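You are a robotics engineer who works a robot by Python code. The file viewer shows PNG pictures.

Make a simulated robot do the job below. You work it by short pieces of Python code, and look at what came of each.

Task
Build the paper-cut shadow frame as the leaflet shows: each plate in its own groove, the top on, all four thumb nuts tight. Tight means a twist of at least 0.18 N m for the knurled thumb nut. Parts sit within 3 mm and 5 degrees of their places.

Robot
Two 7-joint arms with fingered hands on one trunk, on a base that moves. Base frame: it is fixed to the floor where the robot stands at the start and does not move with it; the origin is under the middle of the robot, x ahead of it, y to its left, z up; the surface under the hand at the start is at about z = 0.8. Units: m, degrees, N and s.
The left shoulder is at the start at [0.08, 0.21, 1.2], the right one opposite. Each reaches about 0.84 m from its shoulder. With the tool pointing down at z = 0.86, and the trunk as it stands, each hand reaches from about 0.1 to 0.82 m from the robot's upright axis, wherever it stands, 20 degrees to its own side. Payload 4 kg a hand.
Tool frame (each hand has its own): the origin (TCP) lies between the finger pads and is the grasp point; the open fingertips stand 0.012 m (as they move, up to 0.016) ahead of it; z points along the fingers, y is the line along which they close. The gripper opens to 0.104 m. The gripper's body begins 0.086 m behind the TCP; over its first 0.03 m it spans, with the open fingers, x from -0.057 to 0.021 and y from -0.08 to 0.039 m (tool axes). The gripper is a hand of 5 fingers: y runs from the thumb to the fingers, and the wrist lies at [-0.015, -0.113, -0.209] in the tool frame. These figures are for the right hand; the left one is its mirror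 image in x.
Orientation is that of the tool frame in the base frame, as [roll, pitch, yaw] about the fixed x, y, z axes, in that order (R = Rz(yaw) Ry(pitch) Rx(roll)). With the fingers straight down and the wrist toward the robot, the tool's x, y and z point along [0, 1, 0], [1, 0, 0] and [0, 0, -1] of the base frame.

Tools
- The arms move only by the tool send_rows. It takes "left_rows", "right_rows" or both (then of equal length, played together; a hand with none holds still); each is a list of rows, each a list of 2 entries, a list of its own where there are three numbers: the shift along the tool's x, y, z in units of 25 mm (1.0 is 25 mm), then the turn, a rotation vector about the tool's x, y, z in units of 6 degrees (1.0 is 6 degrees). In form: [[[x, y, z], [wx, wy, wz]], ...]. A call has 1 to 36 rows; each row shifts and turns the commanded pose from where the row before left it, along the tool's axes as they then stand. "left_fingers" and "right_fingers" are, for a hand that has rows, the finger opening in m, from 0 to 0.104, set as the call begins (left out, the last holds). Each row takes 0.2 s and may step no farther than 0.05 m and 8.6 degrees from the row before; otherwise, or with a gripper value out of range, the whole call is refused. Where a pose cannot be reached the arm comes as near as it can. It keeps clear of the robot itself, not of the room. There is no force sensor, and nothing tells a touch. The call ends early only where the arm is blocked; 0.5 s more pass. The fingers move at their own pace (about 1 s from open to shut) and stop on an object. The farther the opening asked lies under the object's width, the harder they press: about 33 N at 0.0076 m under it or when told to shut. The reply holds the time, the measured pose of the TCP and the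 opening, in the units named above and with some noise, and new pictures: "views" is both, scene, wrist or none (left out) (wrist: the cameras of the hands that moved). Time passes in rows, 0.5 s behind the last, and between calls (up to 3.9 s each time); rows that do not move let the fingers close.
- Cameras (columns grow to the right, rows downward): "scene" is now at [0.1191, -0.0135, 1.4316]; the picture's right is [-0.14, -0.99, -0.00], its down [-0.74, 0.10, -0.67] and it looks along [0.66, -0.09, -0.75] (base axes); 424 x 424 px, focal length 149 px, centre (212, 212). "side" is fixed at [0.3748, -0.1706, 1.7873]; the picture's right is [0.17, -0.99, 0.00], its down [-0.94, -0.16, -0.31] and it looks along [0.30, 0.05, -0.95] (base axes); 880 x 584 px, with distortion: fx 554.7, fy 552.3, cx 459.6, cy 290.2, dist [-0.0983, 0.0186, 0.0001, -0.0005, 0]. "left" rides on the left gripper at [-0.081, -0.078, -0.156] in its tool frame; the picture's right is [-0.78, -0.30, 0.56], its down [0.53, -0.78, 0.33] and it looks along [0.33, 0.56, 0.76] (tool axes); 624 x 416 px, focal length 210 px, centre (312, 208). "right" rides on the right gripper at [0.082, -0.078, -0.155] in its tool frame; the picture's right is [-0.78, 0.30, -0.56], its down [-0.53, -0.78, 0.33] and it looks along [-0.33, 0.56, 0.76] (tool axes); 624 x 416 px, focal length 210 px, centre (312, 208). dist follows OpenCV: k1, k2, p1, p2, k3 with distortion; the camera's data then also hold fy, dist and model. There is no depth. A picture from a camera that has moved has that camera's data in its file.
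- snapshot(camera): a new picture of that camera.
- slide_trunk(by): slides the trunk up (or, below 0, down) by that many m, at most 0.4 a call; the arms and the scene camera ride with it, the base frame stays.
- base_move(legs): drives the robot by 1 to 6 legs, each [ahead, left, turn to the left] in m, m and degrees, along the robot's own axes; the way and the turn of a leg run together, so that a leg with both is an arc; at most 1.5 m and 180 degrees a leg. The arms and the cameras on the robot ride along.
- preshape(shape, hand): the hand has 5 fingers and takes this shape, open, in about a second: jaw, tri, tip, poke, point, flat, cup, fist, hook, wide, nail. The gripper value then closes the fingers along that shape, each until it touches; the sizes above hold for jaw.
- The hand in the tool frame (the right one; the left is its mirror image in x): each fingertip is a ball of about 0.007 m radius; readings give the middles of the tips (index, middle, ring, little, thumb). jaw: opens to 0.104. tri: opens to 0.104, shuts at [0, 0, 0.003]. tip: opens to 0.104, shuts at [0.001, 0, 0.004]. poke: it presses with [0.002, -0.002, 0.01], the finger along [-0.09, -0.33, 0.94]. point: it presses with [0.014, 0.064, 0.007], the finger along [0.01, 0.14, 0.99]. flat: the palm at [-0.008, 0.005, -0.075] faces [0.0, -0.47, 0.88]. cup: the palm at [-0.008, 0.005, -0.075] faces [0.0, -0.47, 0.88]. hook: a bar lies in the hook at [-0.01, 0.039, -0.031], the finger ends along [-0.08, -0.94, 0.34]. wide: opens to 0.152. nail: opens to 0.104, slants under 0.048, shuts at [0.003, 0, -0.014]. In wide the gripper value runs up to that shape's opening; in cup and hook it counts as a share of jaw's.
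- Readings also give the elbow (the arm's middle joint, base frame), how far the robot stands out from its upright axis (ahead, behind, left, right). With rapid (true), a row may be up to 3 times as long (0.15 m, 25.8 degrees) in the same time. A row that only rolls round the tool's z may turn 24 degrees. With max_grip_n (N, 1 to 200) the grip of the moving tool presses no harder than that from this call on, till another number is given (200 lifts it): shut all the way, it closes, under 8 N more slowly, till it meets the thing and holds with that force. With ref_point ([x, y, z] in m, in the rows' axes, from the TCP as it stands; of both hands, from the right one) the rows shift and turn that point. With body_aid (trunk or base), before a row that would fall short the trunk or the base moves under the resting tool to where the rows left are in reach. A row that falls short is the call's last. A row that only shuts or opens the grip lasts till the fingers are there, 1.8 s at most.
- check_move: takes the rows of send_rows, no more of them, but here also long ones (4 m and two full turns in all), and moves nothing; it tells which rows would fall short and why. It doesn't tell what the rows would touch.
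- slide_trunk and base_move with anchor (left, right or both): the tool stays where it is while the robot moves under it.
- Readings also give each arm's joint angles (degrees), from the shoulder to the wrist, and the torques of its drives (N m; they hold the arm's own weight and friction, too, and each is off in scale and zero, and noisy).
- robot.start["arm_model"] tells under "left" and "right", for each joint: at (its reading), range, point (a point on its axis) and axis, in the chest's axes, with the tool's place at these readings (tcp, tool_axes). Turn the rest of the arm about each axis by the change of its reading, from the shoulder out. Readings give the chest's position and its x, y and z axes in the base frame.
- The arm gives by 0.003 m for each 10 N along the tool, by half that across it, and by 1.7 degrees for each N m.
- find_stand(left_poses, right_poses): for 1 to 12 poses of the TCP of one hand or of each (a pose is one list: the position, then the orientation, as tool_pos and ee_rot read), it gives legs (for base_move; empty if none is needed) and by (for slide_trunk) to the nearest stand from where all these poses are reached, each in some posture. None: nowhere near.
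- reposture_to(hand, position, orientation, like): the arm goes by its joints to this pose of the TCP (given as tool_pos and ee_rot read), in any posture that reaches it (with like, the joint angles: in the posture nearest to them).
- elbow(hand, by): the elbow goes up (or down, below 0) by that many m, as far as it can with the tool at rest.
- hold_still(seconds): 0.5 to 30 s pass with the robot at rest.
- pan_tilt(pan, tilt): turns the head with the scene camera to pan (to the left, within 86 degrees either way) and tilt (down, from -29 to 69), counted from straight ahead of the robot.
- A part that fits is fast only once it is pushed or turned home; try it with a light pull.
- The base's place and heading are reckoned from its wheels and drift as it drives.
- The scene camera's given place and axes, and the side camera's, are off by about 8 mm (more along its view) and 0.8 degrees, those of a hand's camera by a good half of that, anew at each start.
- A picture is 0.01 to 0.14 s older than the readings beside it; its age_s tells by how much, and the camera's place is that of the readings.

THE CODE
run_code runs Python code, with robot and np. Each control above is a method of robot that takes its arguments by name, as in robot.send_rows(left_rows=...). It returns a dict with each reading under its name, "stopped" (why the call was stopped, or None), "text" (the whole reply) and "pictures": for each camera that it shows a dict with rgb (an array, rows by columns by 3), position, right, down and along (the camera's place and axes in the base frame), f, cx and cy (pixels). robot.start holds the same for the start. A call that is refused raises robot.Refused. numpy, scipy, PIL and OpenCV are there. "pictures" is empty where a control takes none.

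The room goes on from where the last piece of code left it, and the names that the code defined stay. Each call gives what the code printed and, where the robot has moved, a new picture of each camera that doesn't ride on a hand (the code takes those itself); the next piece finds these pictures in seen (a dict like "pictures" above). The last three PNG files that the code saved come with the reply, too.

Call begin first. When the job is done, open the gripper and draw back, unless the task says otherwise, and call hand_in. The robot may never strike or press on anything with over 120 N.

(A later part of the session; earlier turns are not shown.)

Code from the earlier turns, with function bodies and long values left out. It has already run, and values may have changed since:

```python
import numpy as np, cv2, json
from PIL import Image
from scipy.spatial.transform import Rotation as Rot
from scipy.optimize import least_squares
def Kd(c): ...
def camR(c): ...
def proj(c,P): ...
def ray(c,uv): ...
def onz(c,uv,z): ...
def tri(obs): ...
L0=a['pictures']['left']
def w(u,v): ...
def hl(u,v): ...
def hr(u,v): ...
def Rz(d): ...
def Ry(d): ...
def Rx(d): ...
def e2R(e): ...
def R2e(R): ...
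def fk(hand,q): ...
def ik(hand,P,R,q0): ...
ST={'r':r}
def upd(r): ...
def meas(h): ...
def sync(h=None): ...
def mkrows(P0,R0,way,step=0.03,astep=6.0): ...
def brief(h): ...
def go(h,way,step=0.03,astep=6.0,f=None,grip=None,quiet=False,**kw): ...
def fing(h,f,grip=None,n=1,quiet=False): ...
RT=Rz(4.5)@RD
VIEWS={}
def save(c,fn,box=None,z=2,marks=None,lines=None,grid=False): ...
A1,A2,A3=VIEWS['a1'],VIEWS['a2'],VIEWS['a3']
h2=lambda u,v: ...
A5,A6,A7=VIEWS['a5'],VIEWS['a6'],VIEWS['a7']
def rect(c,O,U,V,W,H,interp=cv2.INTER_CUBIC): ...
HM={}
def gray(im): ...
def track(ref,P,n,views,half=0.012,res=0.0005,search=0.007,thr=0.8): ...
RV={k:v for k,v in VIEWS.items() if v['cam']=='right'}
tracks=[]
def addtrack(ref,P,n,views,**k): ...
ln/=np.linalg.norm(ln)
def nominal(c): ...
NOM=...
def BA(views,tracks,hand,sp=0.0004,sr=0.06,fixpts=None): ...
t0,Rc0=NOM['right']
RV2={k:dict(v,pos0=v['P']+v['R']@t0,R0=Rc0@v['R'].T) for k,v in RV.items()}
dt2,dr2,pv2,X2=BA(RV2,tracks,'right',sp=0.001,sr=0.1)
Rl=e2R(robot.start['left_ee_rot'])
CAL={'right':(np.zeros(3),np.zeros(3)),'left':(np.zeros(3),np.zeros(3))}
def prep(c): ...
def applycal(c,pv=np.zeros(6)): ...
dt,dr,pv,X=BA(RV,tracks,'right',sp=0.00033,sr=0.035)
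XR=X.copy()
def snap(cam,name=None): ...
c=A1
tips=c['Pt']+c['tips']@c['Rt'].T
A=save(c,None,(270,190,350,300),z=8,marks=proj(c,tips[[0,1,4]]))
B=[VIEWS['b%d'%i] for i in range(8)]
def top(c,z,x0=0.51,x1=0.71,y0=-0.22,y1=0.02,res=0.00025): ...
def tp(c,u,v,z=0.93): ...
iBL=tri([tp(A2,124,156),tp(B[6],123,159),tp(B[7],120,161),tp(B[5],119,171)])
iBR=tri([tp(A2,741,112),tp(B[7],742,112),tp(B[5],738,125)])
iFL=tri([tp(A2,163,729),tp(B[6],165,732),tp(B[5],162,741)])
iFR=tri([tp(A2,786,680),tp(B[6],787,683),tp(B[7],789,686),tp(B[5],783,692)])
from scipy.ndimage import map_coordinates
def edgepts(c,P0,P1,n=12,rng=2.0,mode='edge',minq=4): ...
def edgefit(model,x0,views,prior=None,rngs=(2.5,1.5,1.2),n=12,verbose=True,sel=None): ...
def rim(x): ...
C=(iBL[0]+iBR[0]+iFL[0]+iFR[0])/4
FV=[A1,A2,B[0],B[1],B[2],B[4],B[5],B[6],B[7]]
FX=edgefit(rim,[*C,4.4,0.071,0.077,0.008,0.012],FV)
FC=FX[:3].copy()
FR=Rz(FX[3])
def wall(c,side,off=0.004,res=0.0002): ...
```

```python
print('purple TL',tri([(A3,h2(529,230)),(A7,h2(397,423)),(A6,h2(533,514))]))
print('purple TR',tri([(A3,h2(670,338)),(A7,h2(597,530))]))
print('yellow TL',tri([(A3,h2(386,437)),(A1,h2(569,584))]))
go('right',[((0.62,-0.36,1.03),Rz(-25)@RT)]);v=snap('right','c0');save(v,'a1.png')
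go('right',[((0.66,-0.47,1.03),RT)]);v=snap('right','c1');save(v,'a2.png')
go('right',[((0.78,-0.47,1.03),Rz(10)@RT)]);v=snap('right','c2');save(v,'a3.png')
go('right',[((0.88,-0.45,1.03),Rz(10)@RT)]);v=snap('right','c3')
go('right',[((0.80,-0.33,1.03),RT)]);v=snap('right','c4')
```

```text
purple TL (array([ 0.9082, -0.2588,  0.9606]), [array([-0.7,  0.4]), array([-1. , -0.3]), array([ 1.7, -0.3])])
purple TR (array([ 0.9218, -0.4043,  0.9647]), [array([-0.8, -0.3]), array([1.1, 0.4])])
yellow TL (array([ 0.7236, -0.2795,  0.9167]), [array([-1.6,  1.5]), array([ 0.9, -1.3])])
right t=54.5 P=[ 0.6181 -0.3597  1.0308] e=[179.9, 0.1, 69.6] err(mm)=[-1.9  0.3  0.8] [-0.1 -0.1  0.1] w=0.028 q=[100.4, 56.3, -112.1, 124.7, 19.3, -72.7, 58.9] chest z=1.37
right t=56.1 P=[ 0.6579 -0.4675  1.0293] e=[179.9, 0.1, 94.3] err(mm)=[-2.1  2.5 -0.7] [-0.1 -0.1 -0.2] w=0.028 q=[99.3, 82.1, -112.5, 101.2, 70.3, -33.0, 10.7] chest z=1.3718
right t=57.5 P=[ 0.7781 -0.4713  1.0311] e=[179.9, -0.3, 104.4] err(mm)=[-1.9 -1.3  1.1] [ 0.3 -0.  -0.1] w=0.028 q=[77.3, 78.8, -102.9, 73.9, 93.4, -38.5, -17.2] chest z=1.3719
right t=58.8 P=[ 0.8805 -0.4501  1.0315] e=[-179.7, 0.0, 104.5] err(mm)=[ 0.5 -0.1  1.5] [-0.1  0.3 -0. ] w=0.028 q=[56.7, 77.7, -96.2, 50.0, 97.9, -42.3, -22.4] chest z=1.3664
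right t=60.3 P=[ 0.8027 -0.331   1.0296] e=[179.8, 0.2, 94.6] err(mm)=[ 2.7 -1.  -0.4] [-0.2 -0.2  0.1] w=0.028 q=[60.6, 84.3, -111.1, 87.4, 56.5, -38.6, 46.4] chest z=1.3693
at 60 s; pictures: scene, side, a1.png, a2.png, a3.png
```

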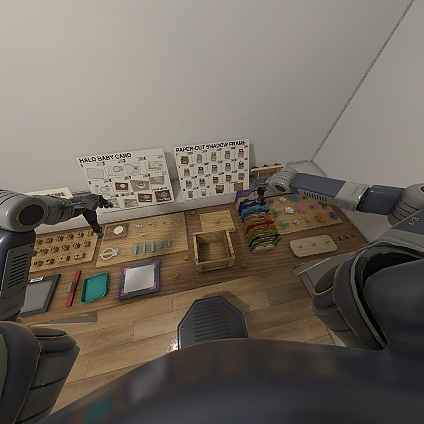

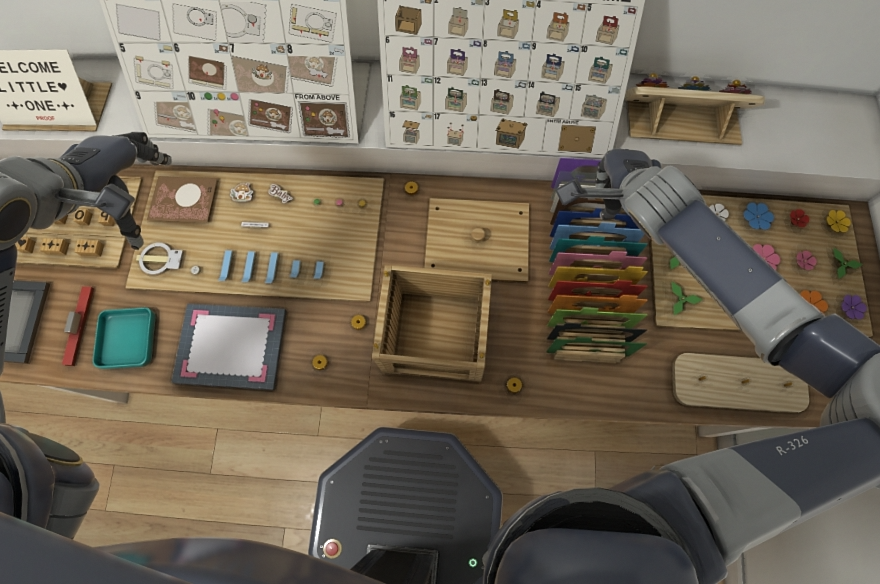

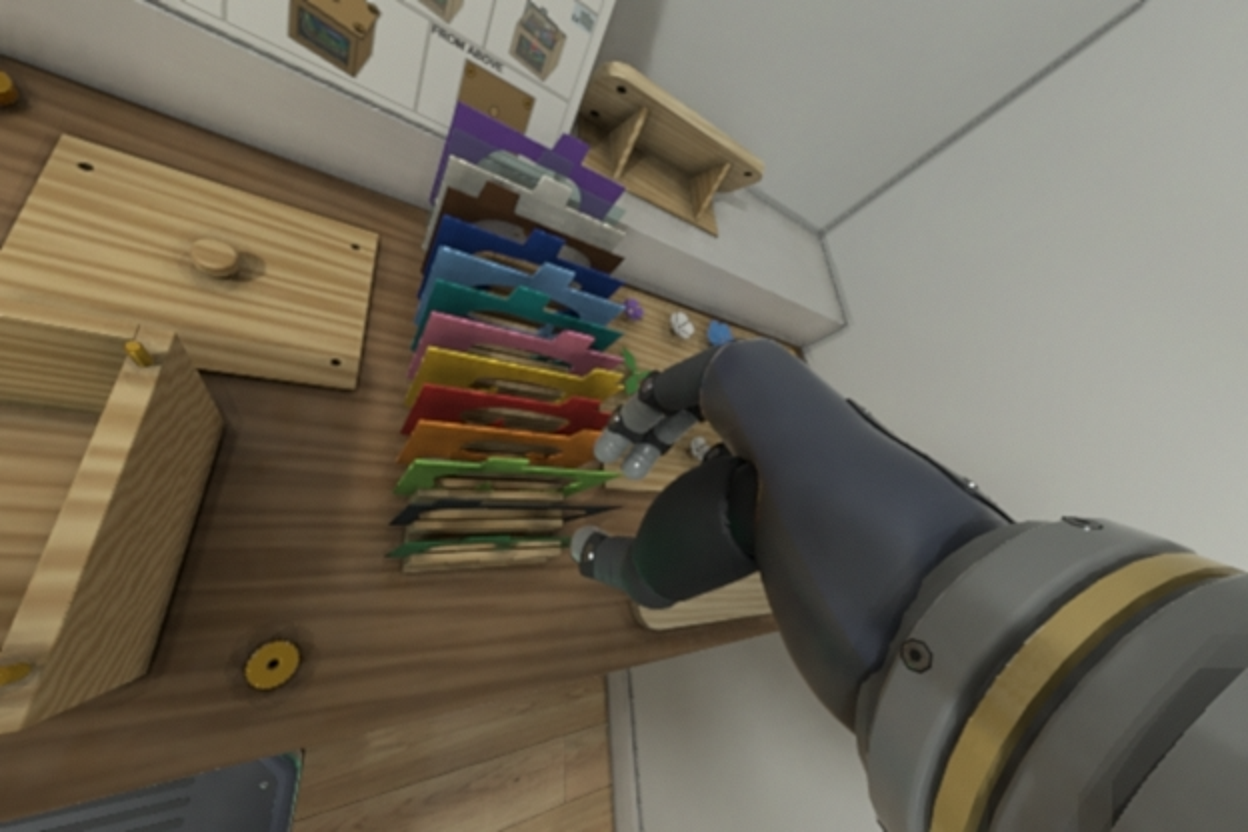

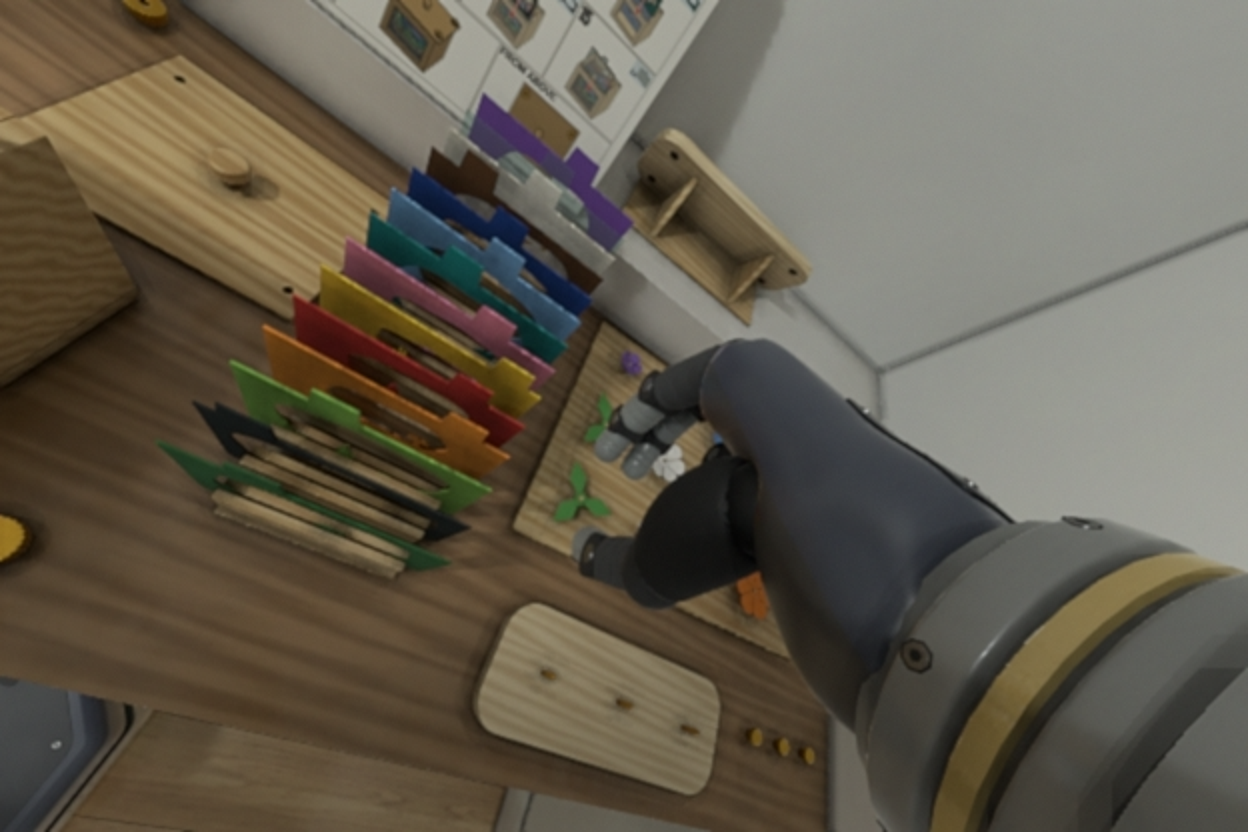

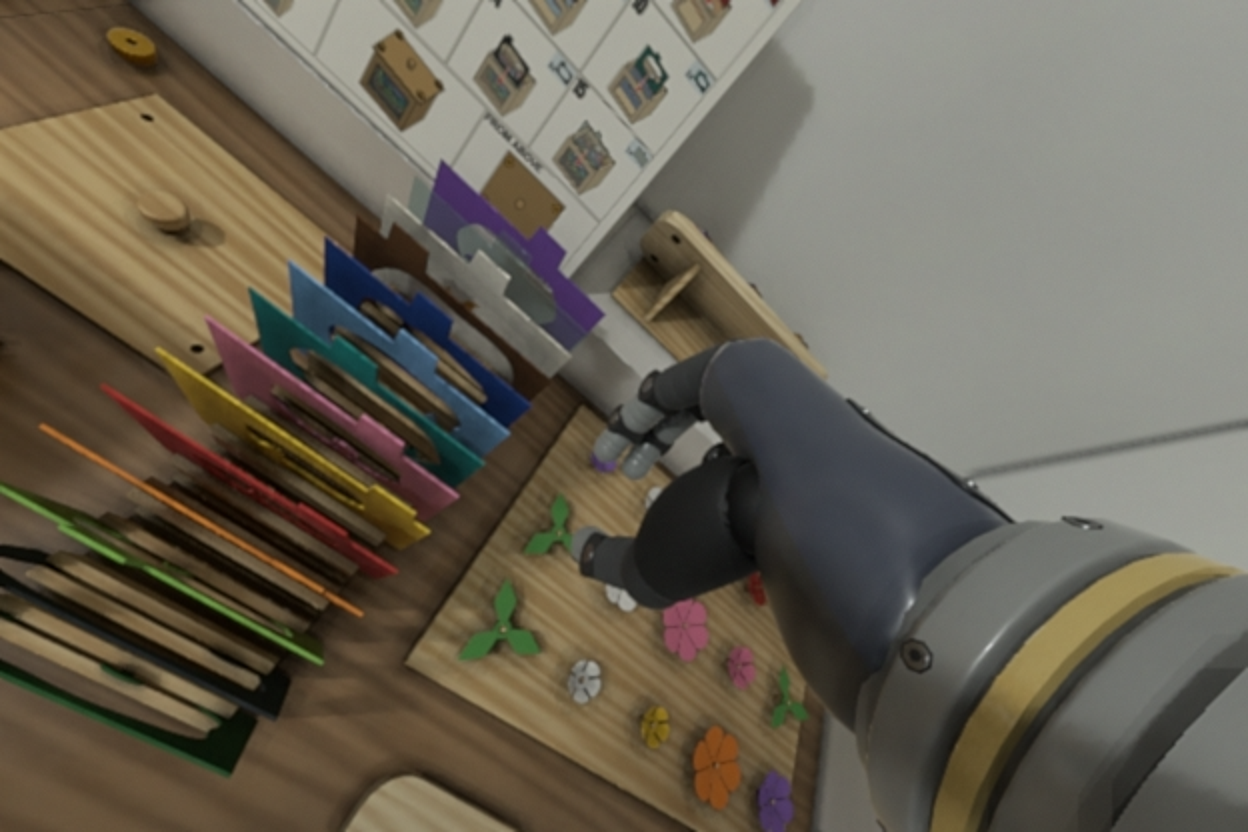

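```python
C0,C1,C2,C3,C4=[VIEWS['c%d'%i] for i in range(5)]
names=['dgreen','black','lgreen','orange','red','yellow','pink','teal','lblue','blue','brown','white','clear','purple']
c1L=[(158,443),(193,402),(231,362),(263,326),(294,296),(321,267),(347,239),(370,214),(392,189),(413,168),(432,147),(452,128),(468,110),(483,94)]
c1R=[(449,564),(470,527),(491,490),(510,458),(524,428),(541,397),(555,370),(568,347),(580,322),(592,299),(603,278),(613,258),None,(632,224)]
c2L=[None,None,None,(40,427),(102,386),(157,349),(206,318),(250,288),(289,261),(326,237),(357,216),(387,195),(415,176),(442,160)]
c2R=[(232,775),(277,718),(324,663),(363,613),(396,573),(430,532),(459,496),(486,463),(509,433),(530,405),(551,379),(570,355),None,(604,315)]
c0L=[(404,543),(409,500),(415,459),(420,421),(425,384),(429,347),(433,312),(437,279),(440,247),(443,215),None,(450,156),None,(459,100)]
a3L=[(240,650),(273,602),(304,554),(333,512),(360,475),(386,437),(409,404),(429,376),(449,346),(470,320),None,None,None,(529,230)]
a3R=[(505,725),(525,685),(545,645),(560,608),None,None,(599,510),(610,481),None,None,None,None,None,(670,338)]
COR={}
for i,n in enumerate(names):
    o=[(c,h2(*l[i])) for c,l in((C1,c1L),(C2,c2L),(C0,c0L),(A3,a3L)) if l[i]];Lp,e=tri(o)
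    o=[(c,h2(*l[i])) for c,l in((C1,c1R),(C2,c2R),(A3,a3R)) if l[i]]
    Rp,e2=tri(o) if len(o)>1 else (Lp*np.nan,[0])
    COR[n]=(Lp,Rp);print(n,Lp,np.abs(e).max(),Rp,np.abs(e2).max(),round(np.linalg.norm(Lp-Rp),4))
save(C3,'a1.png');save(C4,'a2.png')
```

```text
dgreen [ 0.6036 -0.2943  0.9109] 0.7 [ 0.62   -0.4424  0.9079] 1.6 0.149
black [ 0.6263 -0.2915  0.9168] 1.1 [ 0.6427 -0.4394  0.9163] 0.9 0.1488
lgreen [ 0.6503 -0.2888  0.9214] 0.6 [ 0.6669 -0.4371  0.9231] 0.5 0.1493
orange [ 0.673  -0.2863  0.9266] 1.0 [ 0.6904 -0.4347  0.9264] 0.4 0.1494
red [ 0.696  -0.2841  0.9302] 0.4 [ 0.7123 -0.4316  0.9305] 0.3 0.1484
yellow [ 0.72   -0.2811  0.9335] 0.8 [ 0.7363 -0.4288  0.937 ] 0.4 0.1487
pink [ 0.7433 -0.2786  0.9376] 0.9 [ 0.7599 -0.4259  0.9387] 0.8 0.1483
teal [ 0.7659 -0.276   0.9417] 0.6 [ 0.785  -0.424   0.9385] 0.7 0.1492
lblue [ 0.7895 -0.2729  0.9457] 0.6 [ 0.8068 -0.4204  0.9461] 0.3 0.1485
blue [ 0.8137 -0.2705  0.9491] 1.5 [ 0.828  -0.417   0.9527] 0.2 0.1473
brown [ 0.8347 -0.2681  0.9543] 0.3 [ 0.8525 -0.4143  0.9551] 0.2 0.1472
white [ 0.8597 -0.2648  0.9573] 0.7 [ 0.8771 -0.4112  0.9576] 0.2 0.1475
clear [ 0.8808 -0.2633  0.9634] 0.2 [nan nan nan] 0 nan
purple [ 0.9053 -0.2603  0.9659] 0.8 [ 0.9252 -0.4069  0.9623] 0.2 0.148
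at 60 s; pictures: a1.png, a2.png
```

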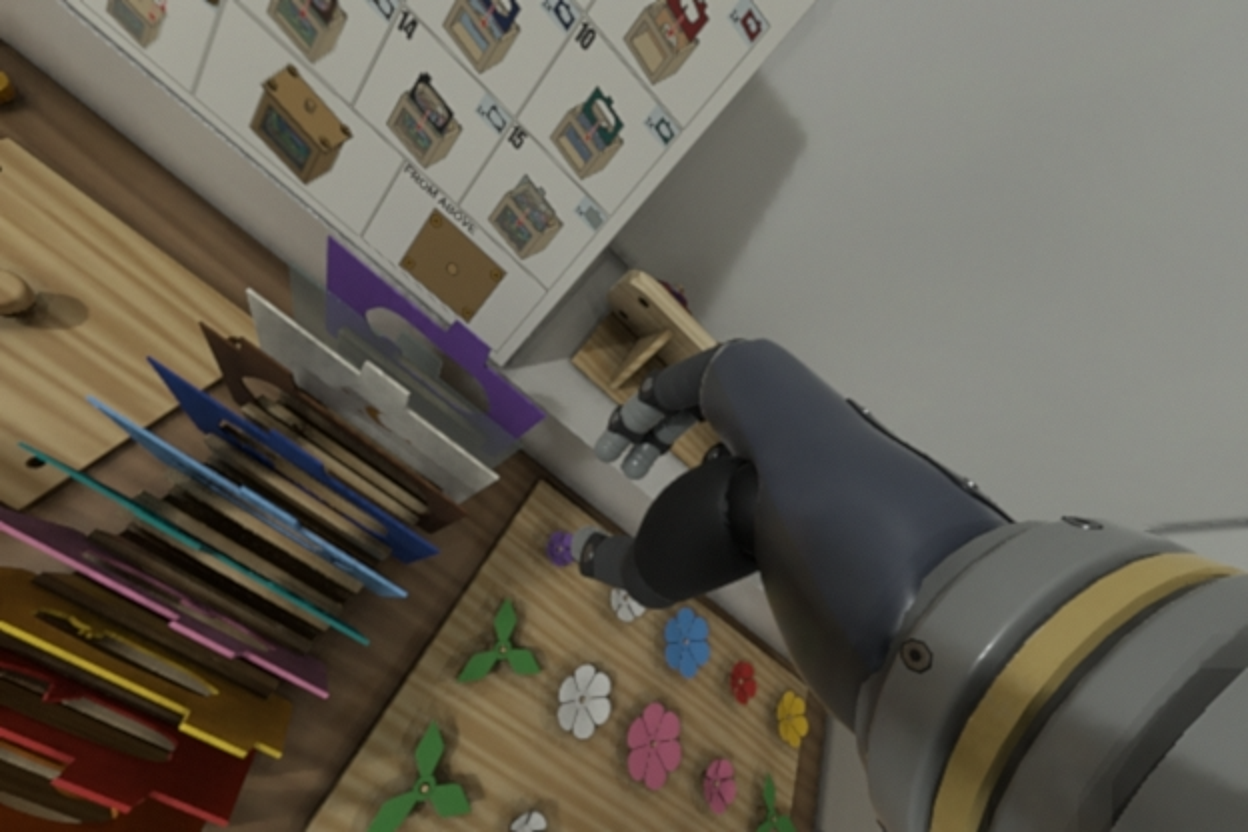

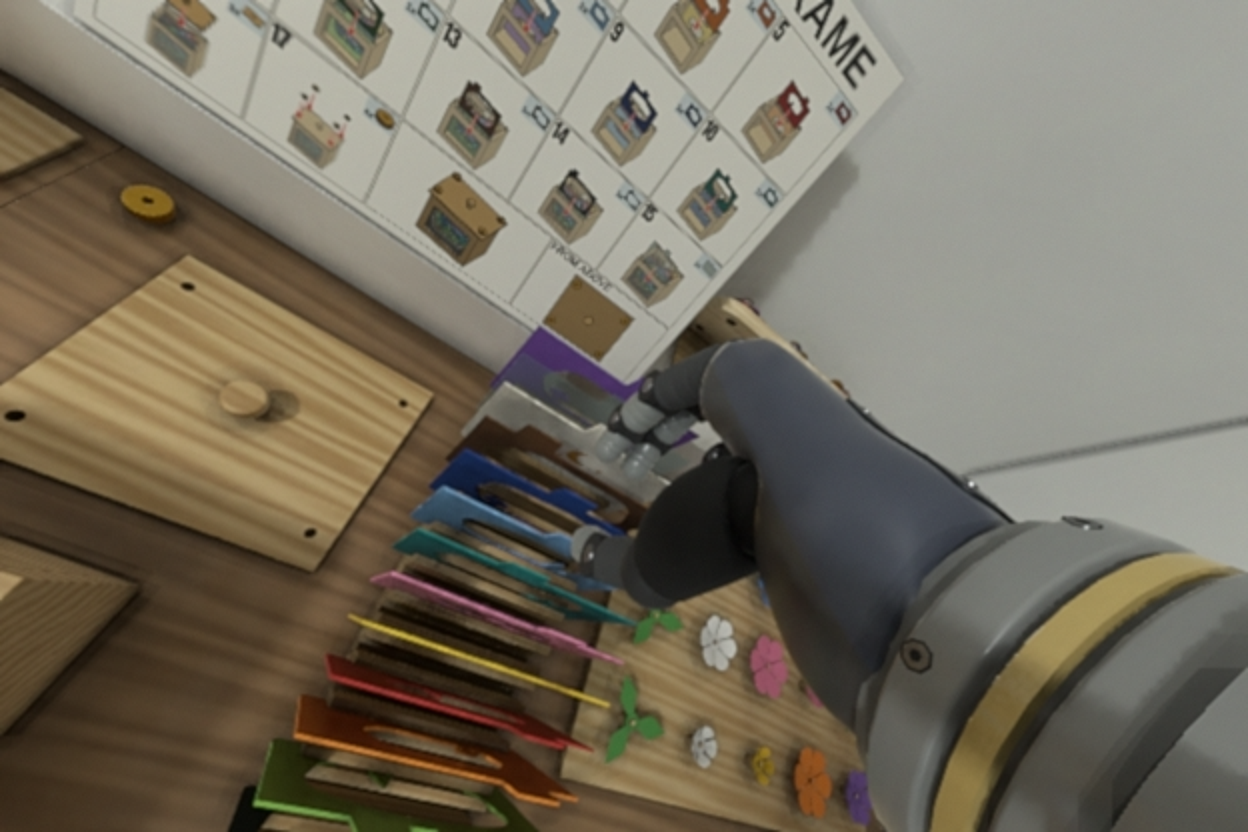

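```python
RR=Rz(6.43)
Ls=np.array([COR[n][0] for n in names]);Rs=np.array([COR[n][1] for n in names]);idx=np.arange(14);ok=idx!=12
M=((Ls+Rs)/2)
co=np.polyfit(idx[ok],M[ok],1);print(co, (M-(idx[:,None]*co[0]+co[1]))*1000)
PC={n:co[1]+i*co[0] for i,n in enumerate(names)}
def pview(c,n,res=0.0004,H=0.05,up=0.025):
    A=rect(c,PC[n]+RR@np.array([0,0.085,up]),RR@np.array([0,-res,0]),np.array([0,0,-res]),int(0.17/res),int((H+up)/res)).copy()
    for k in range(-8,9): 
        x=int((0.085-k*0.01)/res);cv2.line(A,(x,0),(x,10 if k else 20),(255,255,255),1)
    for k in range(-2,13):
        y=int((up+k*0.01)/res);cv2.line(A,(0,y),(10 if k else 20,y),(255,255,255),1)
    cv2.putText(A,n,(15,A.shape[0]-6),0,0.6,(255,255,255),1)
    return A
T=[pview(C0 if i>1 else A6,n) for i,n in enumerate(names)]+[pview(C2,'clear'),pview(C3,'clear')]
Image.fromarray(np.vstack([np.hstack(T[i:i+4]) for i in range(0,16,4)])).resize((1700,int(1700/4/T[0].shape[1]*T[0].shape[0]*4))).save('a1.png')
go('right',[((0.62,-0.36,1.06),RT),((0.55,-0.36,1.0),RT)]);v=snap('right','c5');save(v,'a2.png')
Image.fromarray(np.vstack([np.hstack([pview(v,n,H=0.125,res=0.0003) for n in names[:3]]),np.hstack([pview(v,n,H=0.125,res=0.0003) for n in ('white','clear','purple')])])).save('a3.png')
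```

```text
[[ 0.0233  0.0027  0.0041]
 [ 0.6116 -0.3685  0.9129]] [[ 0.2405  0.1202 -3.5512]
 [-0.3835  0.2895 -0.4732]
 [ 0.4197  0.0783  1.1598]
 [ 0.183  -0.2036  1.2906]
 [-0.6661 -0.2927  1.018 ]
 [ 0.0169 -0.0892  1.8545]
 [ 0.1692 -0.0541  0.6103]
 [ 0.6807 -0.536  -1.5141]
 [ 0.0867  0.0831  0.2219]
 [-0.5606  0.2779  1.0923]
 [-1.0811  0.1163  0.8351]
 [ 0.3365  0.6025 -0.495 ]
 [    nan     nan     nan]
 [ 0.5582 -0.3921 -2.049 ]]
right t=62.9 P=[ 0.5515 -0.359   1.0018] e=[179.9, 0.2, 94.5] err(mm)=[1.5 1.  1.8] [-0.2 -0.1  0. ] w=0.028 q=[106.7, 83.1, -135.9, 125.9, 16.2, -32.8, 59.4] chest z=1.3749
at 63 s; pictures: scene, side, a1.png, a2.png, a3.png
```

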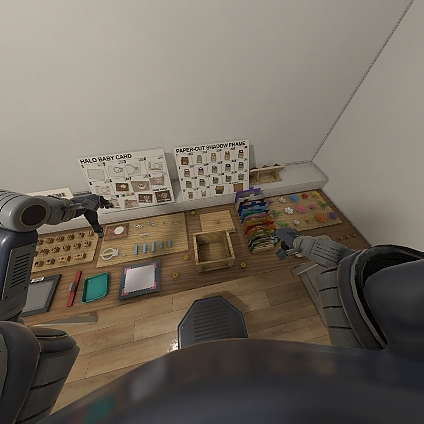

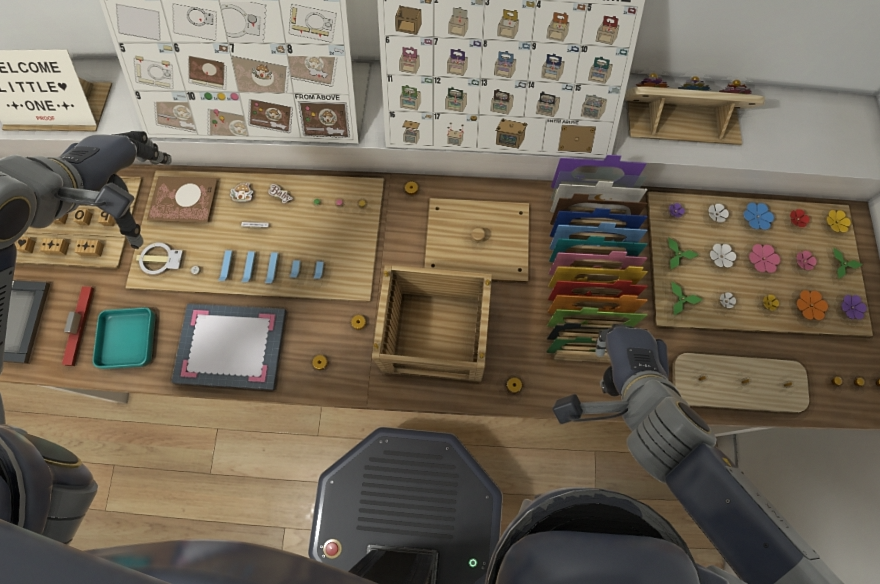

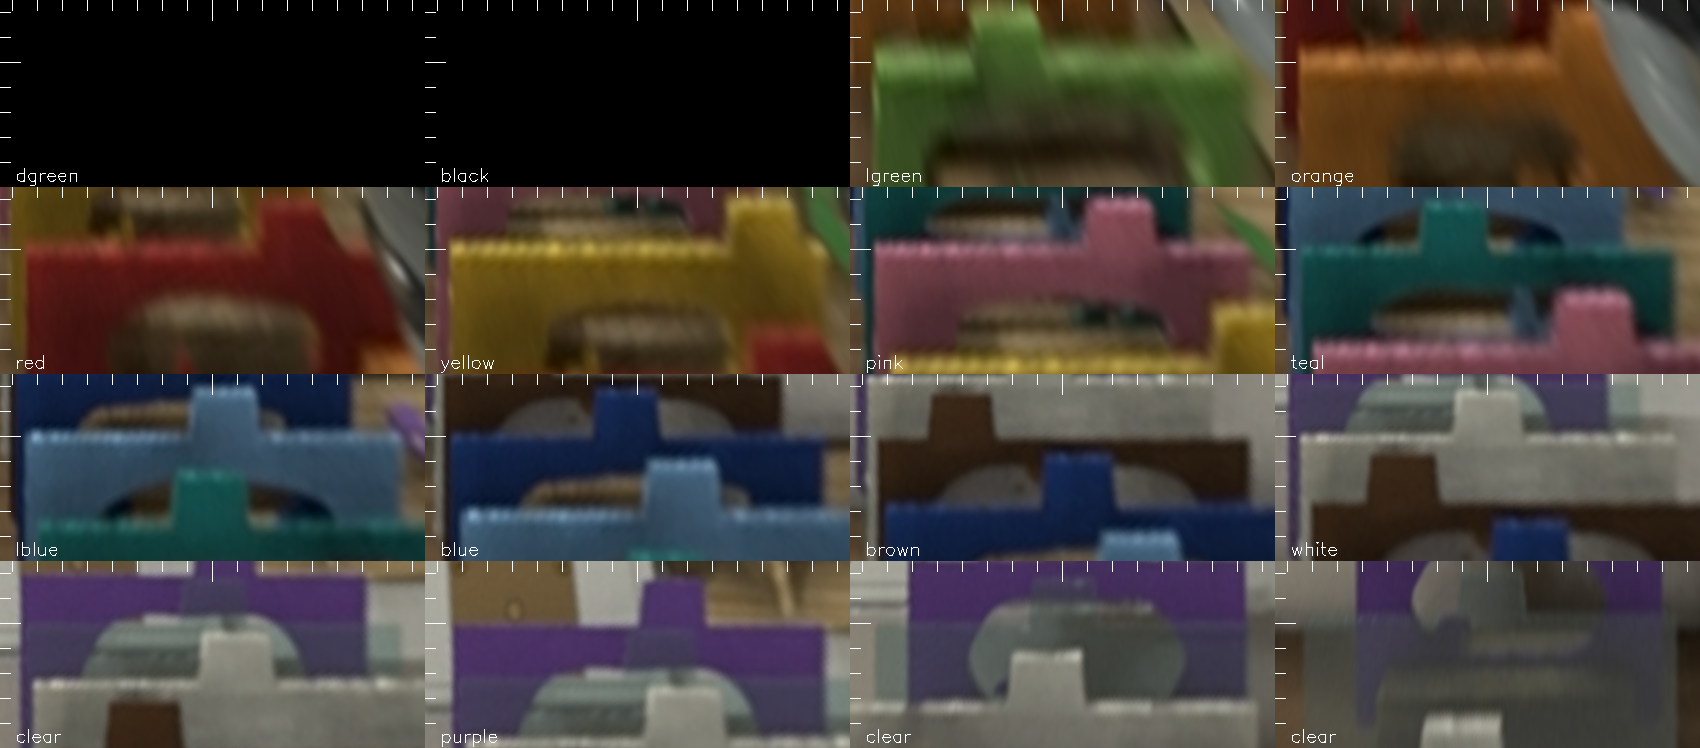

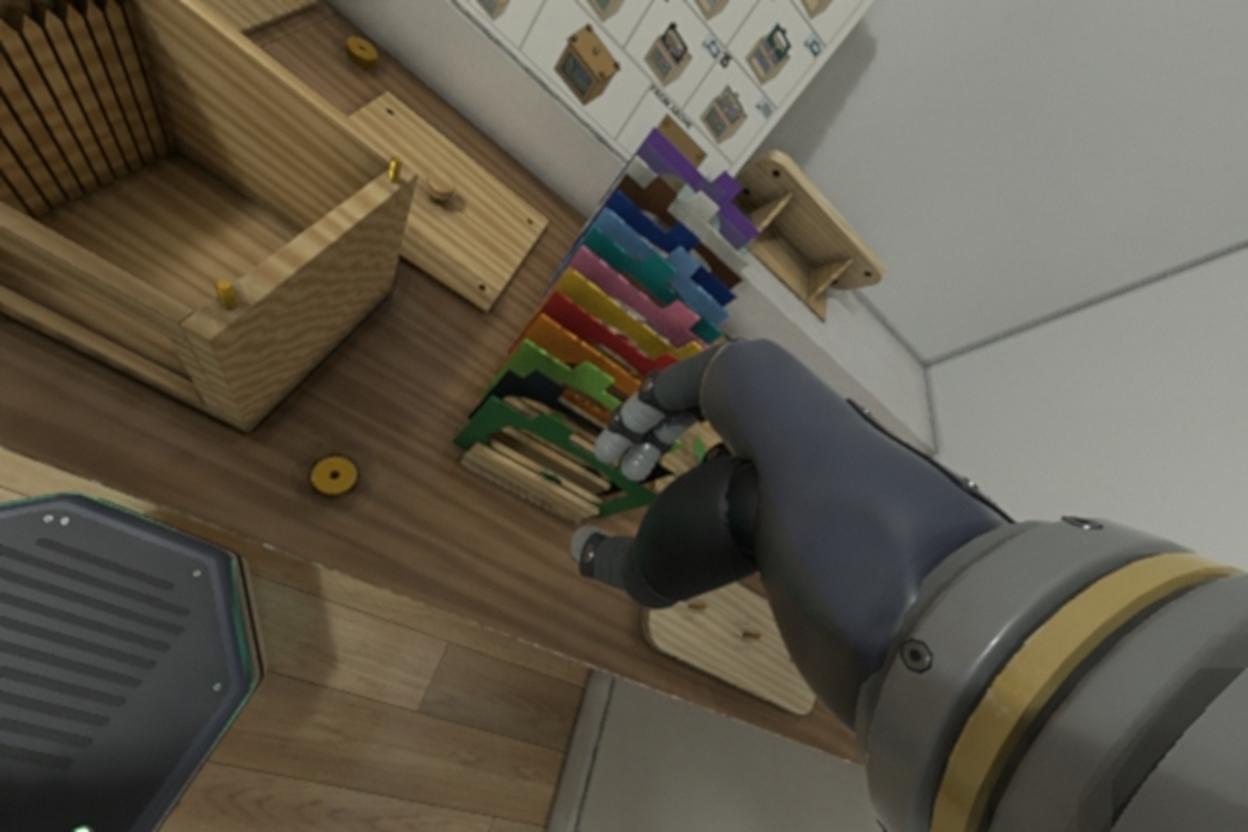

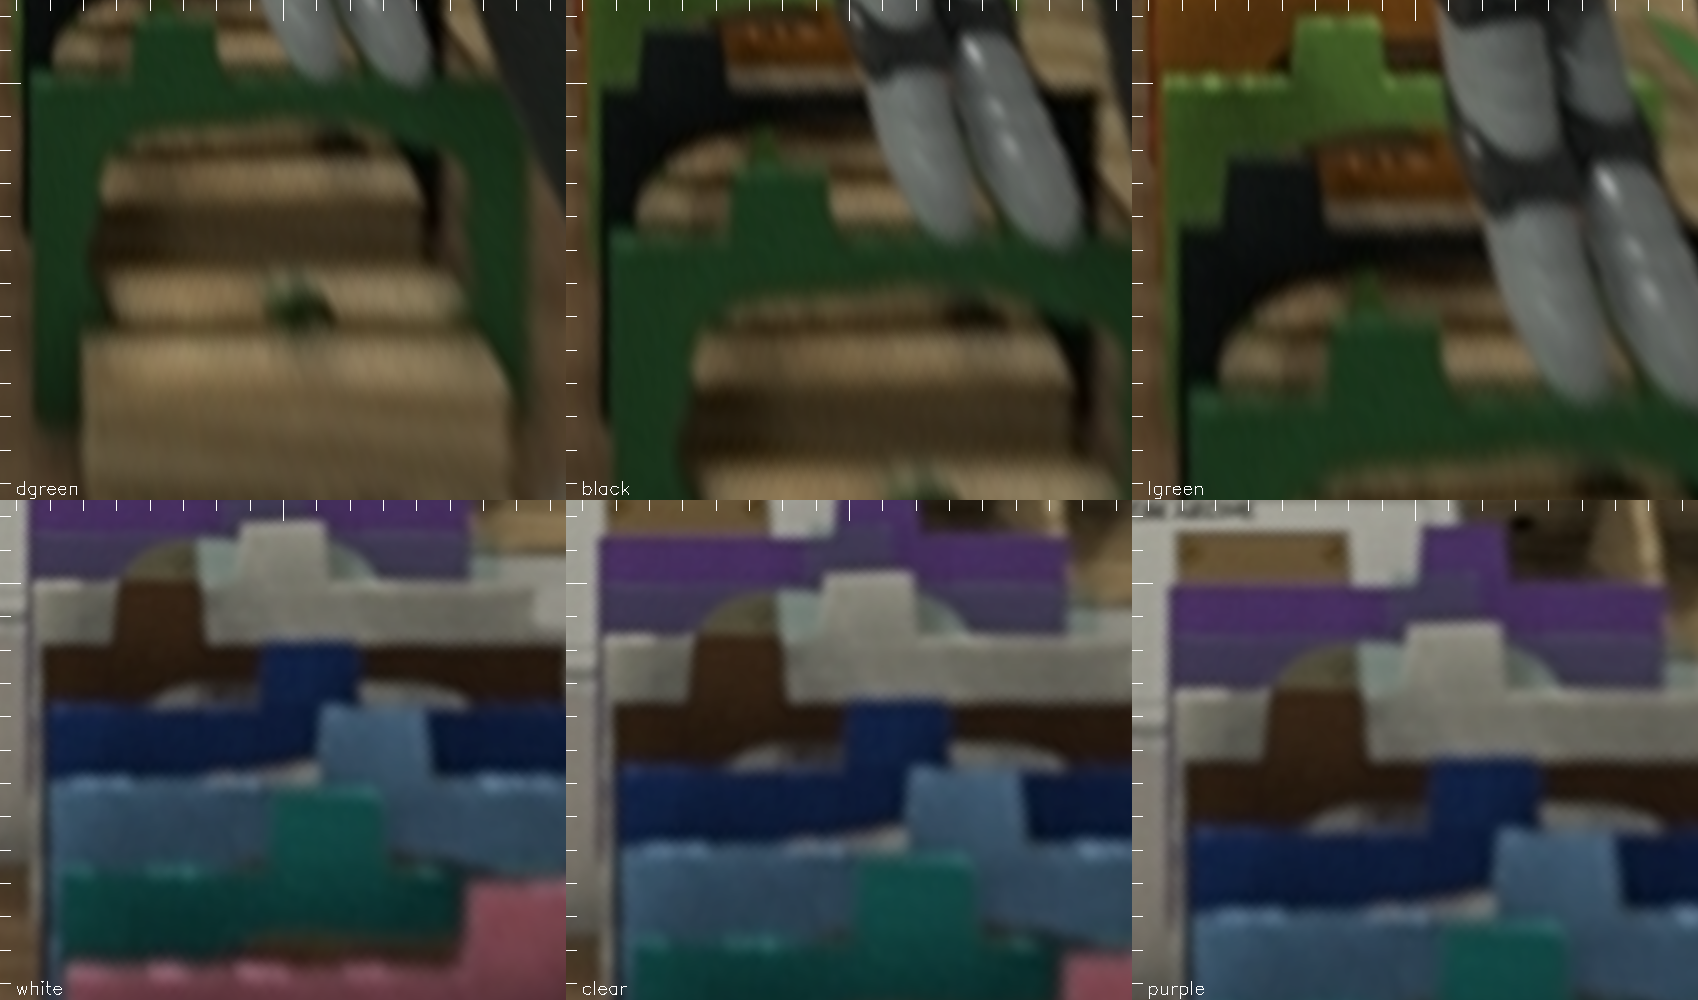

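```python
TAB=dict(white=0,clear=0);order=['white','yellow','orange','red','pink','purple','lblue','blue','teal','lgreen','dgreen','brown','black','clear']
for i,n in enumerate(order[1:13]): TAB[n]=-0.05+i*0.1/11   # + is to the robot's left
QN=[60,45,-60,105,35,-85,15]
r=upd(robot.reposture_to(hand='right',position=[0.72,-0.38,1.08],orientation=list(R2e(RT)),like=QN));sync('right');print(brief('right'),r['right_elbow'])
r=upd(robot.preshape(shape='tri',hand='left'));fing('left',0.03)
for i,(P,R) in enumerate([((0.70,0.12,1.08),RT),((0.78,0.03,1.06),Rz(-35)@RT),((0.74,0.0,1.08),Rz(-25)@Ry(-20)@RT),((0.78,0.02,1.06),Rx(-20)@Rz(-20)@RT),((0.80,0.03,1.06),Rz(15)@RT),((0.72,0.06,1.06),Rx(20)@Rz(-15)@RT),((0.72,0.04,1.06),Ry(15)@Rz(-40)@RT),((0.66,0.02,1.03),Rz(-65)@RT)]):
    go('left',[(P,R)]);snap('left','l%d'%i)
tiles=[save(VIEWS['l%d'%i],None,z=1) for i in range(8)]
Image.fromarray(np.vstack([np.hstack(tiles[i:i+2]) for i in range(0,8,2)])).save('a1.png')
```

```text
right t=65.6 P=[ 0.7202 -0.3784  1.0802] e=[-180.0, 0.2, 94.6] err(mm)=[0. 0. 0.] [0. 0. 0.] w=0.028 q=[74.9, 37.1, -60.1, 104.5, 36.9, -82.4, -0.5] chest z=1.3747 [0.3543, -0.4361, 1.131]
left t=69.1 P=[0.6309 0.2711 1.1697] e=[-180.0, 0.0, 94.4] err(mm)=[ 0.8  0.4 -0.2] [ 0.1 -0.1  0. ] w=0.0285 q=[73.5, 54.0, -63.3, 119.9, 48.6, -93.8, 22.7] chest z=1.3747 [[-0.0088, 0.0222, 0.0031], [0.009, 0.0215, 0.0038], [0.0246, -0.0066, -0.0549], [0.0361, -0.0083, -0.0613], [0.0, -0.0233, 0.003]]
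left t=71.0 P=[0.7014 0.1203 1.0822] e=[-179.9, 0.0, 94.4] err(mm)=[1.4 0.3 2.2] [-0.   0.1 -0.1] w=0.0285 q=[45.1, 47.2, -76.5, 108.3, 23.0, -86.5, 45.1] chest z=1.3749
left t=73.3 P=[0.7819 0.0305 1.0609] e=[180.0, -0.1, 59.9] err(mm)=[1.9 0.5 0.9] [ 0.1 -0.1  0.4] w=0.0285 q=[28.0, 56.9, -72.1, 82.2, 46.8, -63.9, 11.6] chest z=1.3749
left t=74.7 P=[ 0.742  -0.0013  1.0784] e=[160.1, 1.6, 69.4] err(mm)=[ 2.  -1.3 -1.6] [-0.   0.1  0.2] w=0.0285 q=[39.5, 37.1, -79.5, 103.7, 13.5, -55.3, 30.5] chest z=1.3738
left t=76.0 P=[0.7797 0.0187 1.0602] e=[174.7, 19.3, 73.4] err(mm)=[-0.3 -1.3  0.2] [ 0.   0.2 -0.2] w=0.0285 q=[34.1, 48.4, -69.6, 84.6, 48.3, -55.6, 23.8] chest z=1.3731
left t=77.9 P=[0.8002 0.0292 1.0595] e=[179.7, -0.1, 109.7] err(mm)=[ 0.2 -0.8 -0.5] [ 0.2 -0.2  0.2] w=0.0285 q=[11.9, 56.7, -68.1, 77.0, 17.2, -86.4, 67.8] chest z=1.3743
left t=79.5 P=[0.7188 0.0599 1.0601] e=[-176.2, -19.9, 79.0] err(mm)=[-1.2 -0.1  0.1] [ 0.2 -0.   0.2] w=0.0285 q=[23.6, 56.8, -82.7, 96.0, 19.9, -90.9, 42.3] chest z=1.376
left t=81.4 P=[0.7214 0.039  1.0599] e=[-167.8, 8.8, 55.3] err(mm)=[ 1.4 -1.  -0.1] [-0.2  0.  -0.1] w=0.0285 q=[29.7, 57.2, -69.5, 82.4, 60.5, -77.2, 5.0] chest z=1.375
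left t=82.8 P=[0.6602 0.0204 1.0293] e=[179.7, -0.1, 29.5] err(mm)=[ 0.2  0.4 -0.7] [-0.2 -0.2 -0. ] w=0.0285 q=[44.2, 45.6, -80.7, 97.9, 59.2, -67.1, -21.4] chest z=1.3749
at 83 s; pictures: scene, side, a1.png
```

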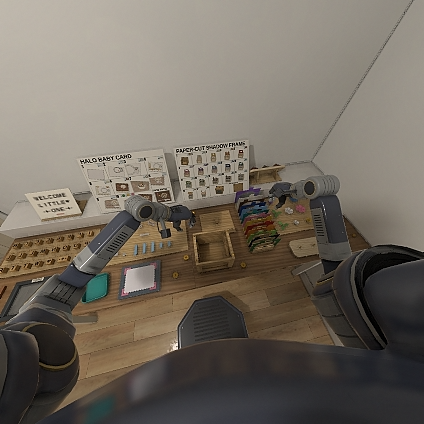

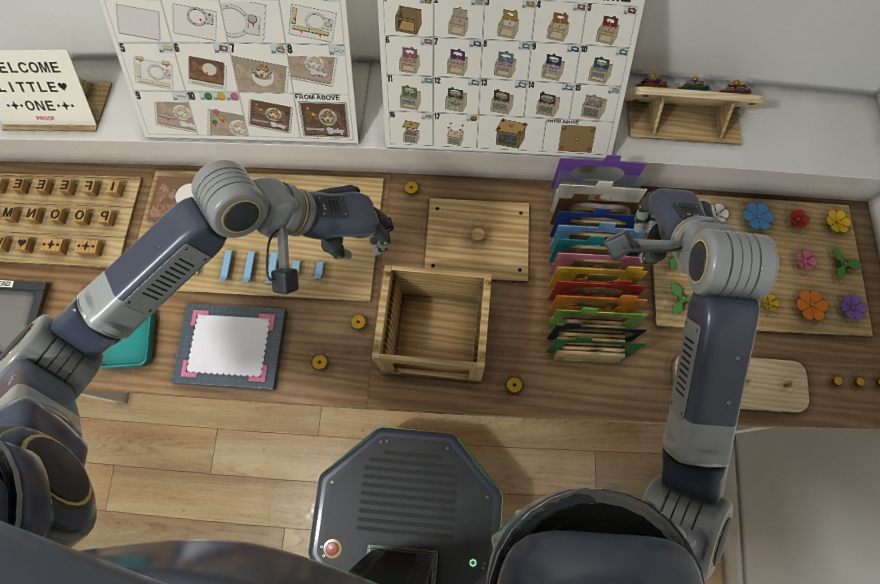

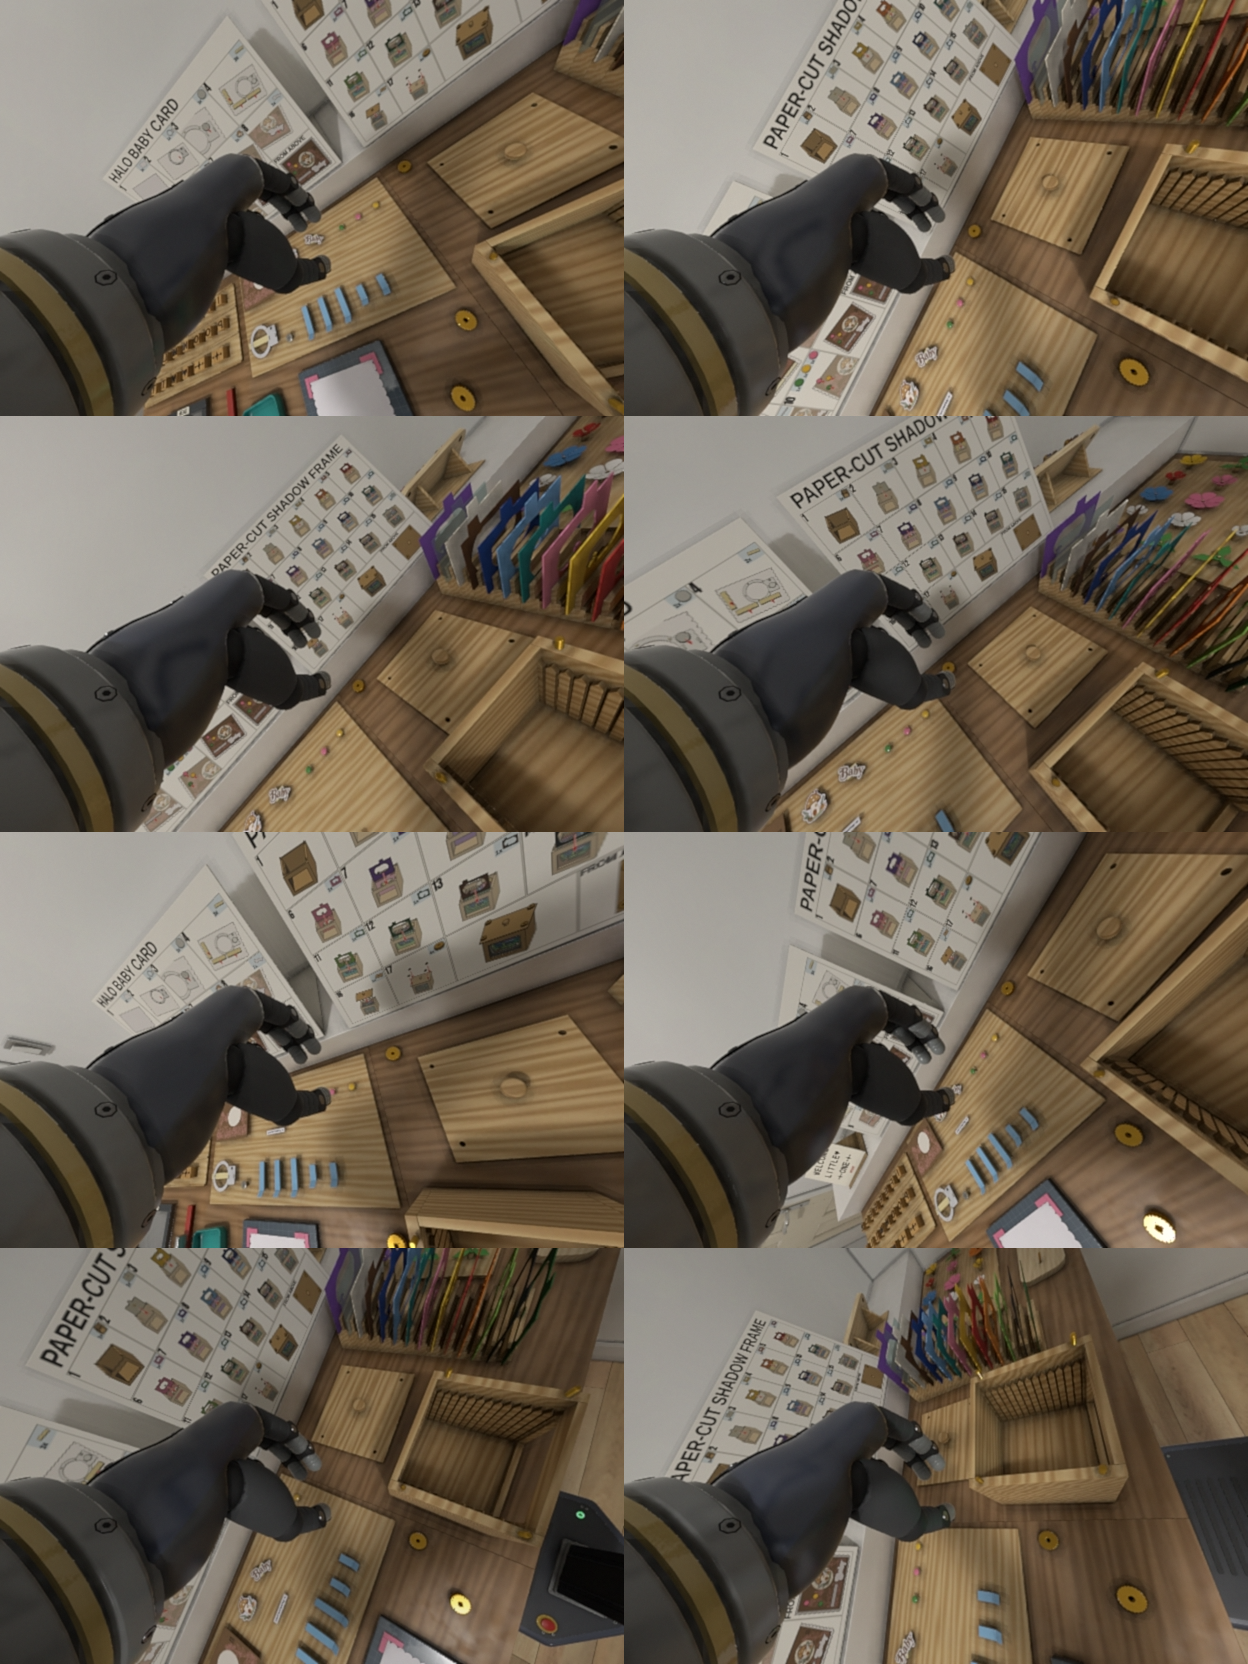

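```python
LVs={k:v for k,v in VIEWS.items() if v['cam']=='left'}
NOM['left']=(np.mean([c['R'].T@(c['raw'][0]-c['P']) for c in LVs.values()],0),Rot.from_matrix([c['raw'][1]@c['R'] for c in LVs.values()]).mean().as_matrix());print(NOM['left'])
for c in LVs.values(): prep(c);applycal(c)
tl=[];Xl=[]
for i,((P0,t),P) in enumerate(zip(tracks,XR)):
    if i<6: refv=A5 if i<5 else A3;n=[0,0,1]
    elif i<10: refv=A1;n=[0,0,1]
    else: refv=VIEWS['a4'];n=ln
    tt=track(refv,P,n,LVs,half=0.008 if i<4 else 0.016,search=0.014,thr=0.75)
    if len(tt)>=3: tl.append((P,tt));Xl.append(P)
print(len(tl))
dtl,drl,pvl,X=BA(LVs,tl,'left',sp=0.00033,sr=0.035);print((X-np.array(Xl))[:6]*1000,(X-np.array(Xl)).mean(0)*1000)
CAL['left']=(dtl,drl)
for k,c in LVs.items(): applycal(c,pvl[k])
print(edgefit(rim,FX,[LVs[k] for k in('l1','l2','l3','l6','l7','l0')]),FX)
```

```text
(array([-0.0814, -0.0774, -0.1552]), array([[-0.7767, -0.2959,  0.556 ],
       [ 0.5344, -0.7769,  0.333 ],
       [ 0.3334,  0.5558,  0.7616]]))
70
rms px 0.05501844088198374 0.020654093129010676 dt mm [0.4963 5.1395 3.0989] dr deg [0.4155 0.0071 0.5364] f -2.831507471447883e-05 sd [0.6485 0.6928 1.0504] [0.0718 0.0648 0.0871]
pose dev [0.2306 0.3248 0.3456] [0.0174 0.0186 0.0107]
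[[ 1.0201 -0.5659 -1.6553]
 [ 1.9438 -1.3311 -1.653 ]
 [ 0.4541 -1.1326 -1.123 ]
 [ 1.2162 -1.3086 -0.8092]
 [ 0.6564 -0.1642 -1.3828]
 [ 1.4594  1.935  -5.1853]] [ 1.7386 -0.0552 -0.7684]
n 350 med px 0.157204709966155
[ 0.6042 -0.0952  0.936   4.6185  0.07    0.0761  0.0082  0.0122] [ 0.6037 -0.0935  0.9376  4.4126  0.0698  0.0759  0.0081  0.0118]
at 83 s; pictures: none, as the robot has not moved
```

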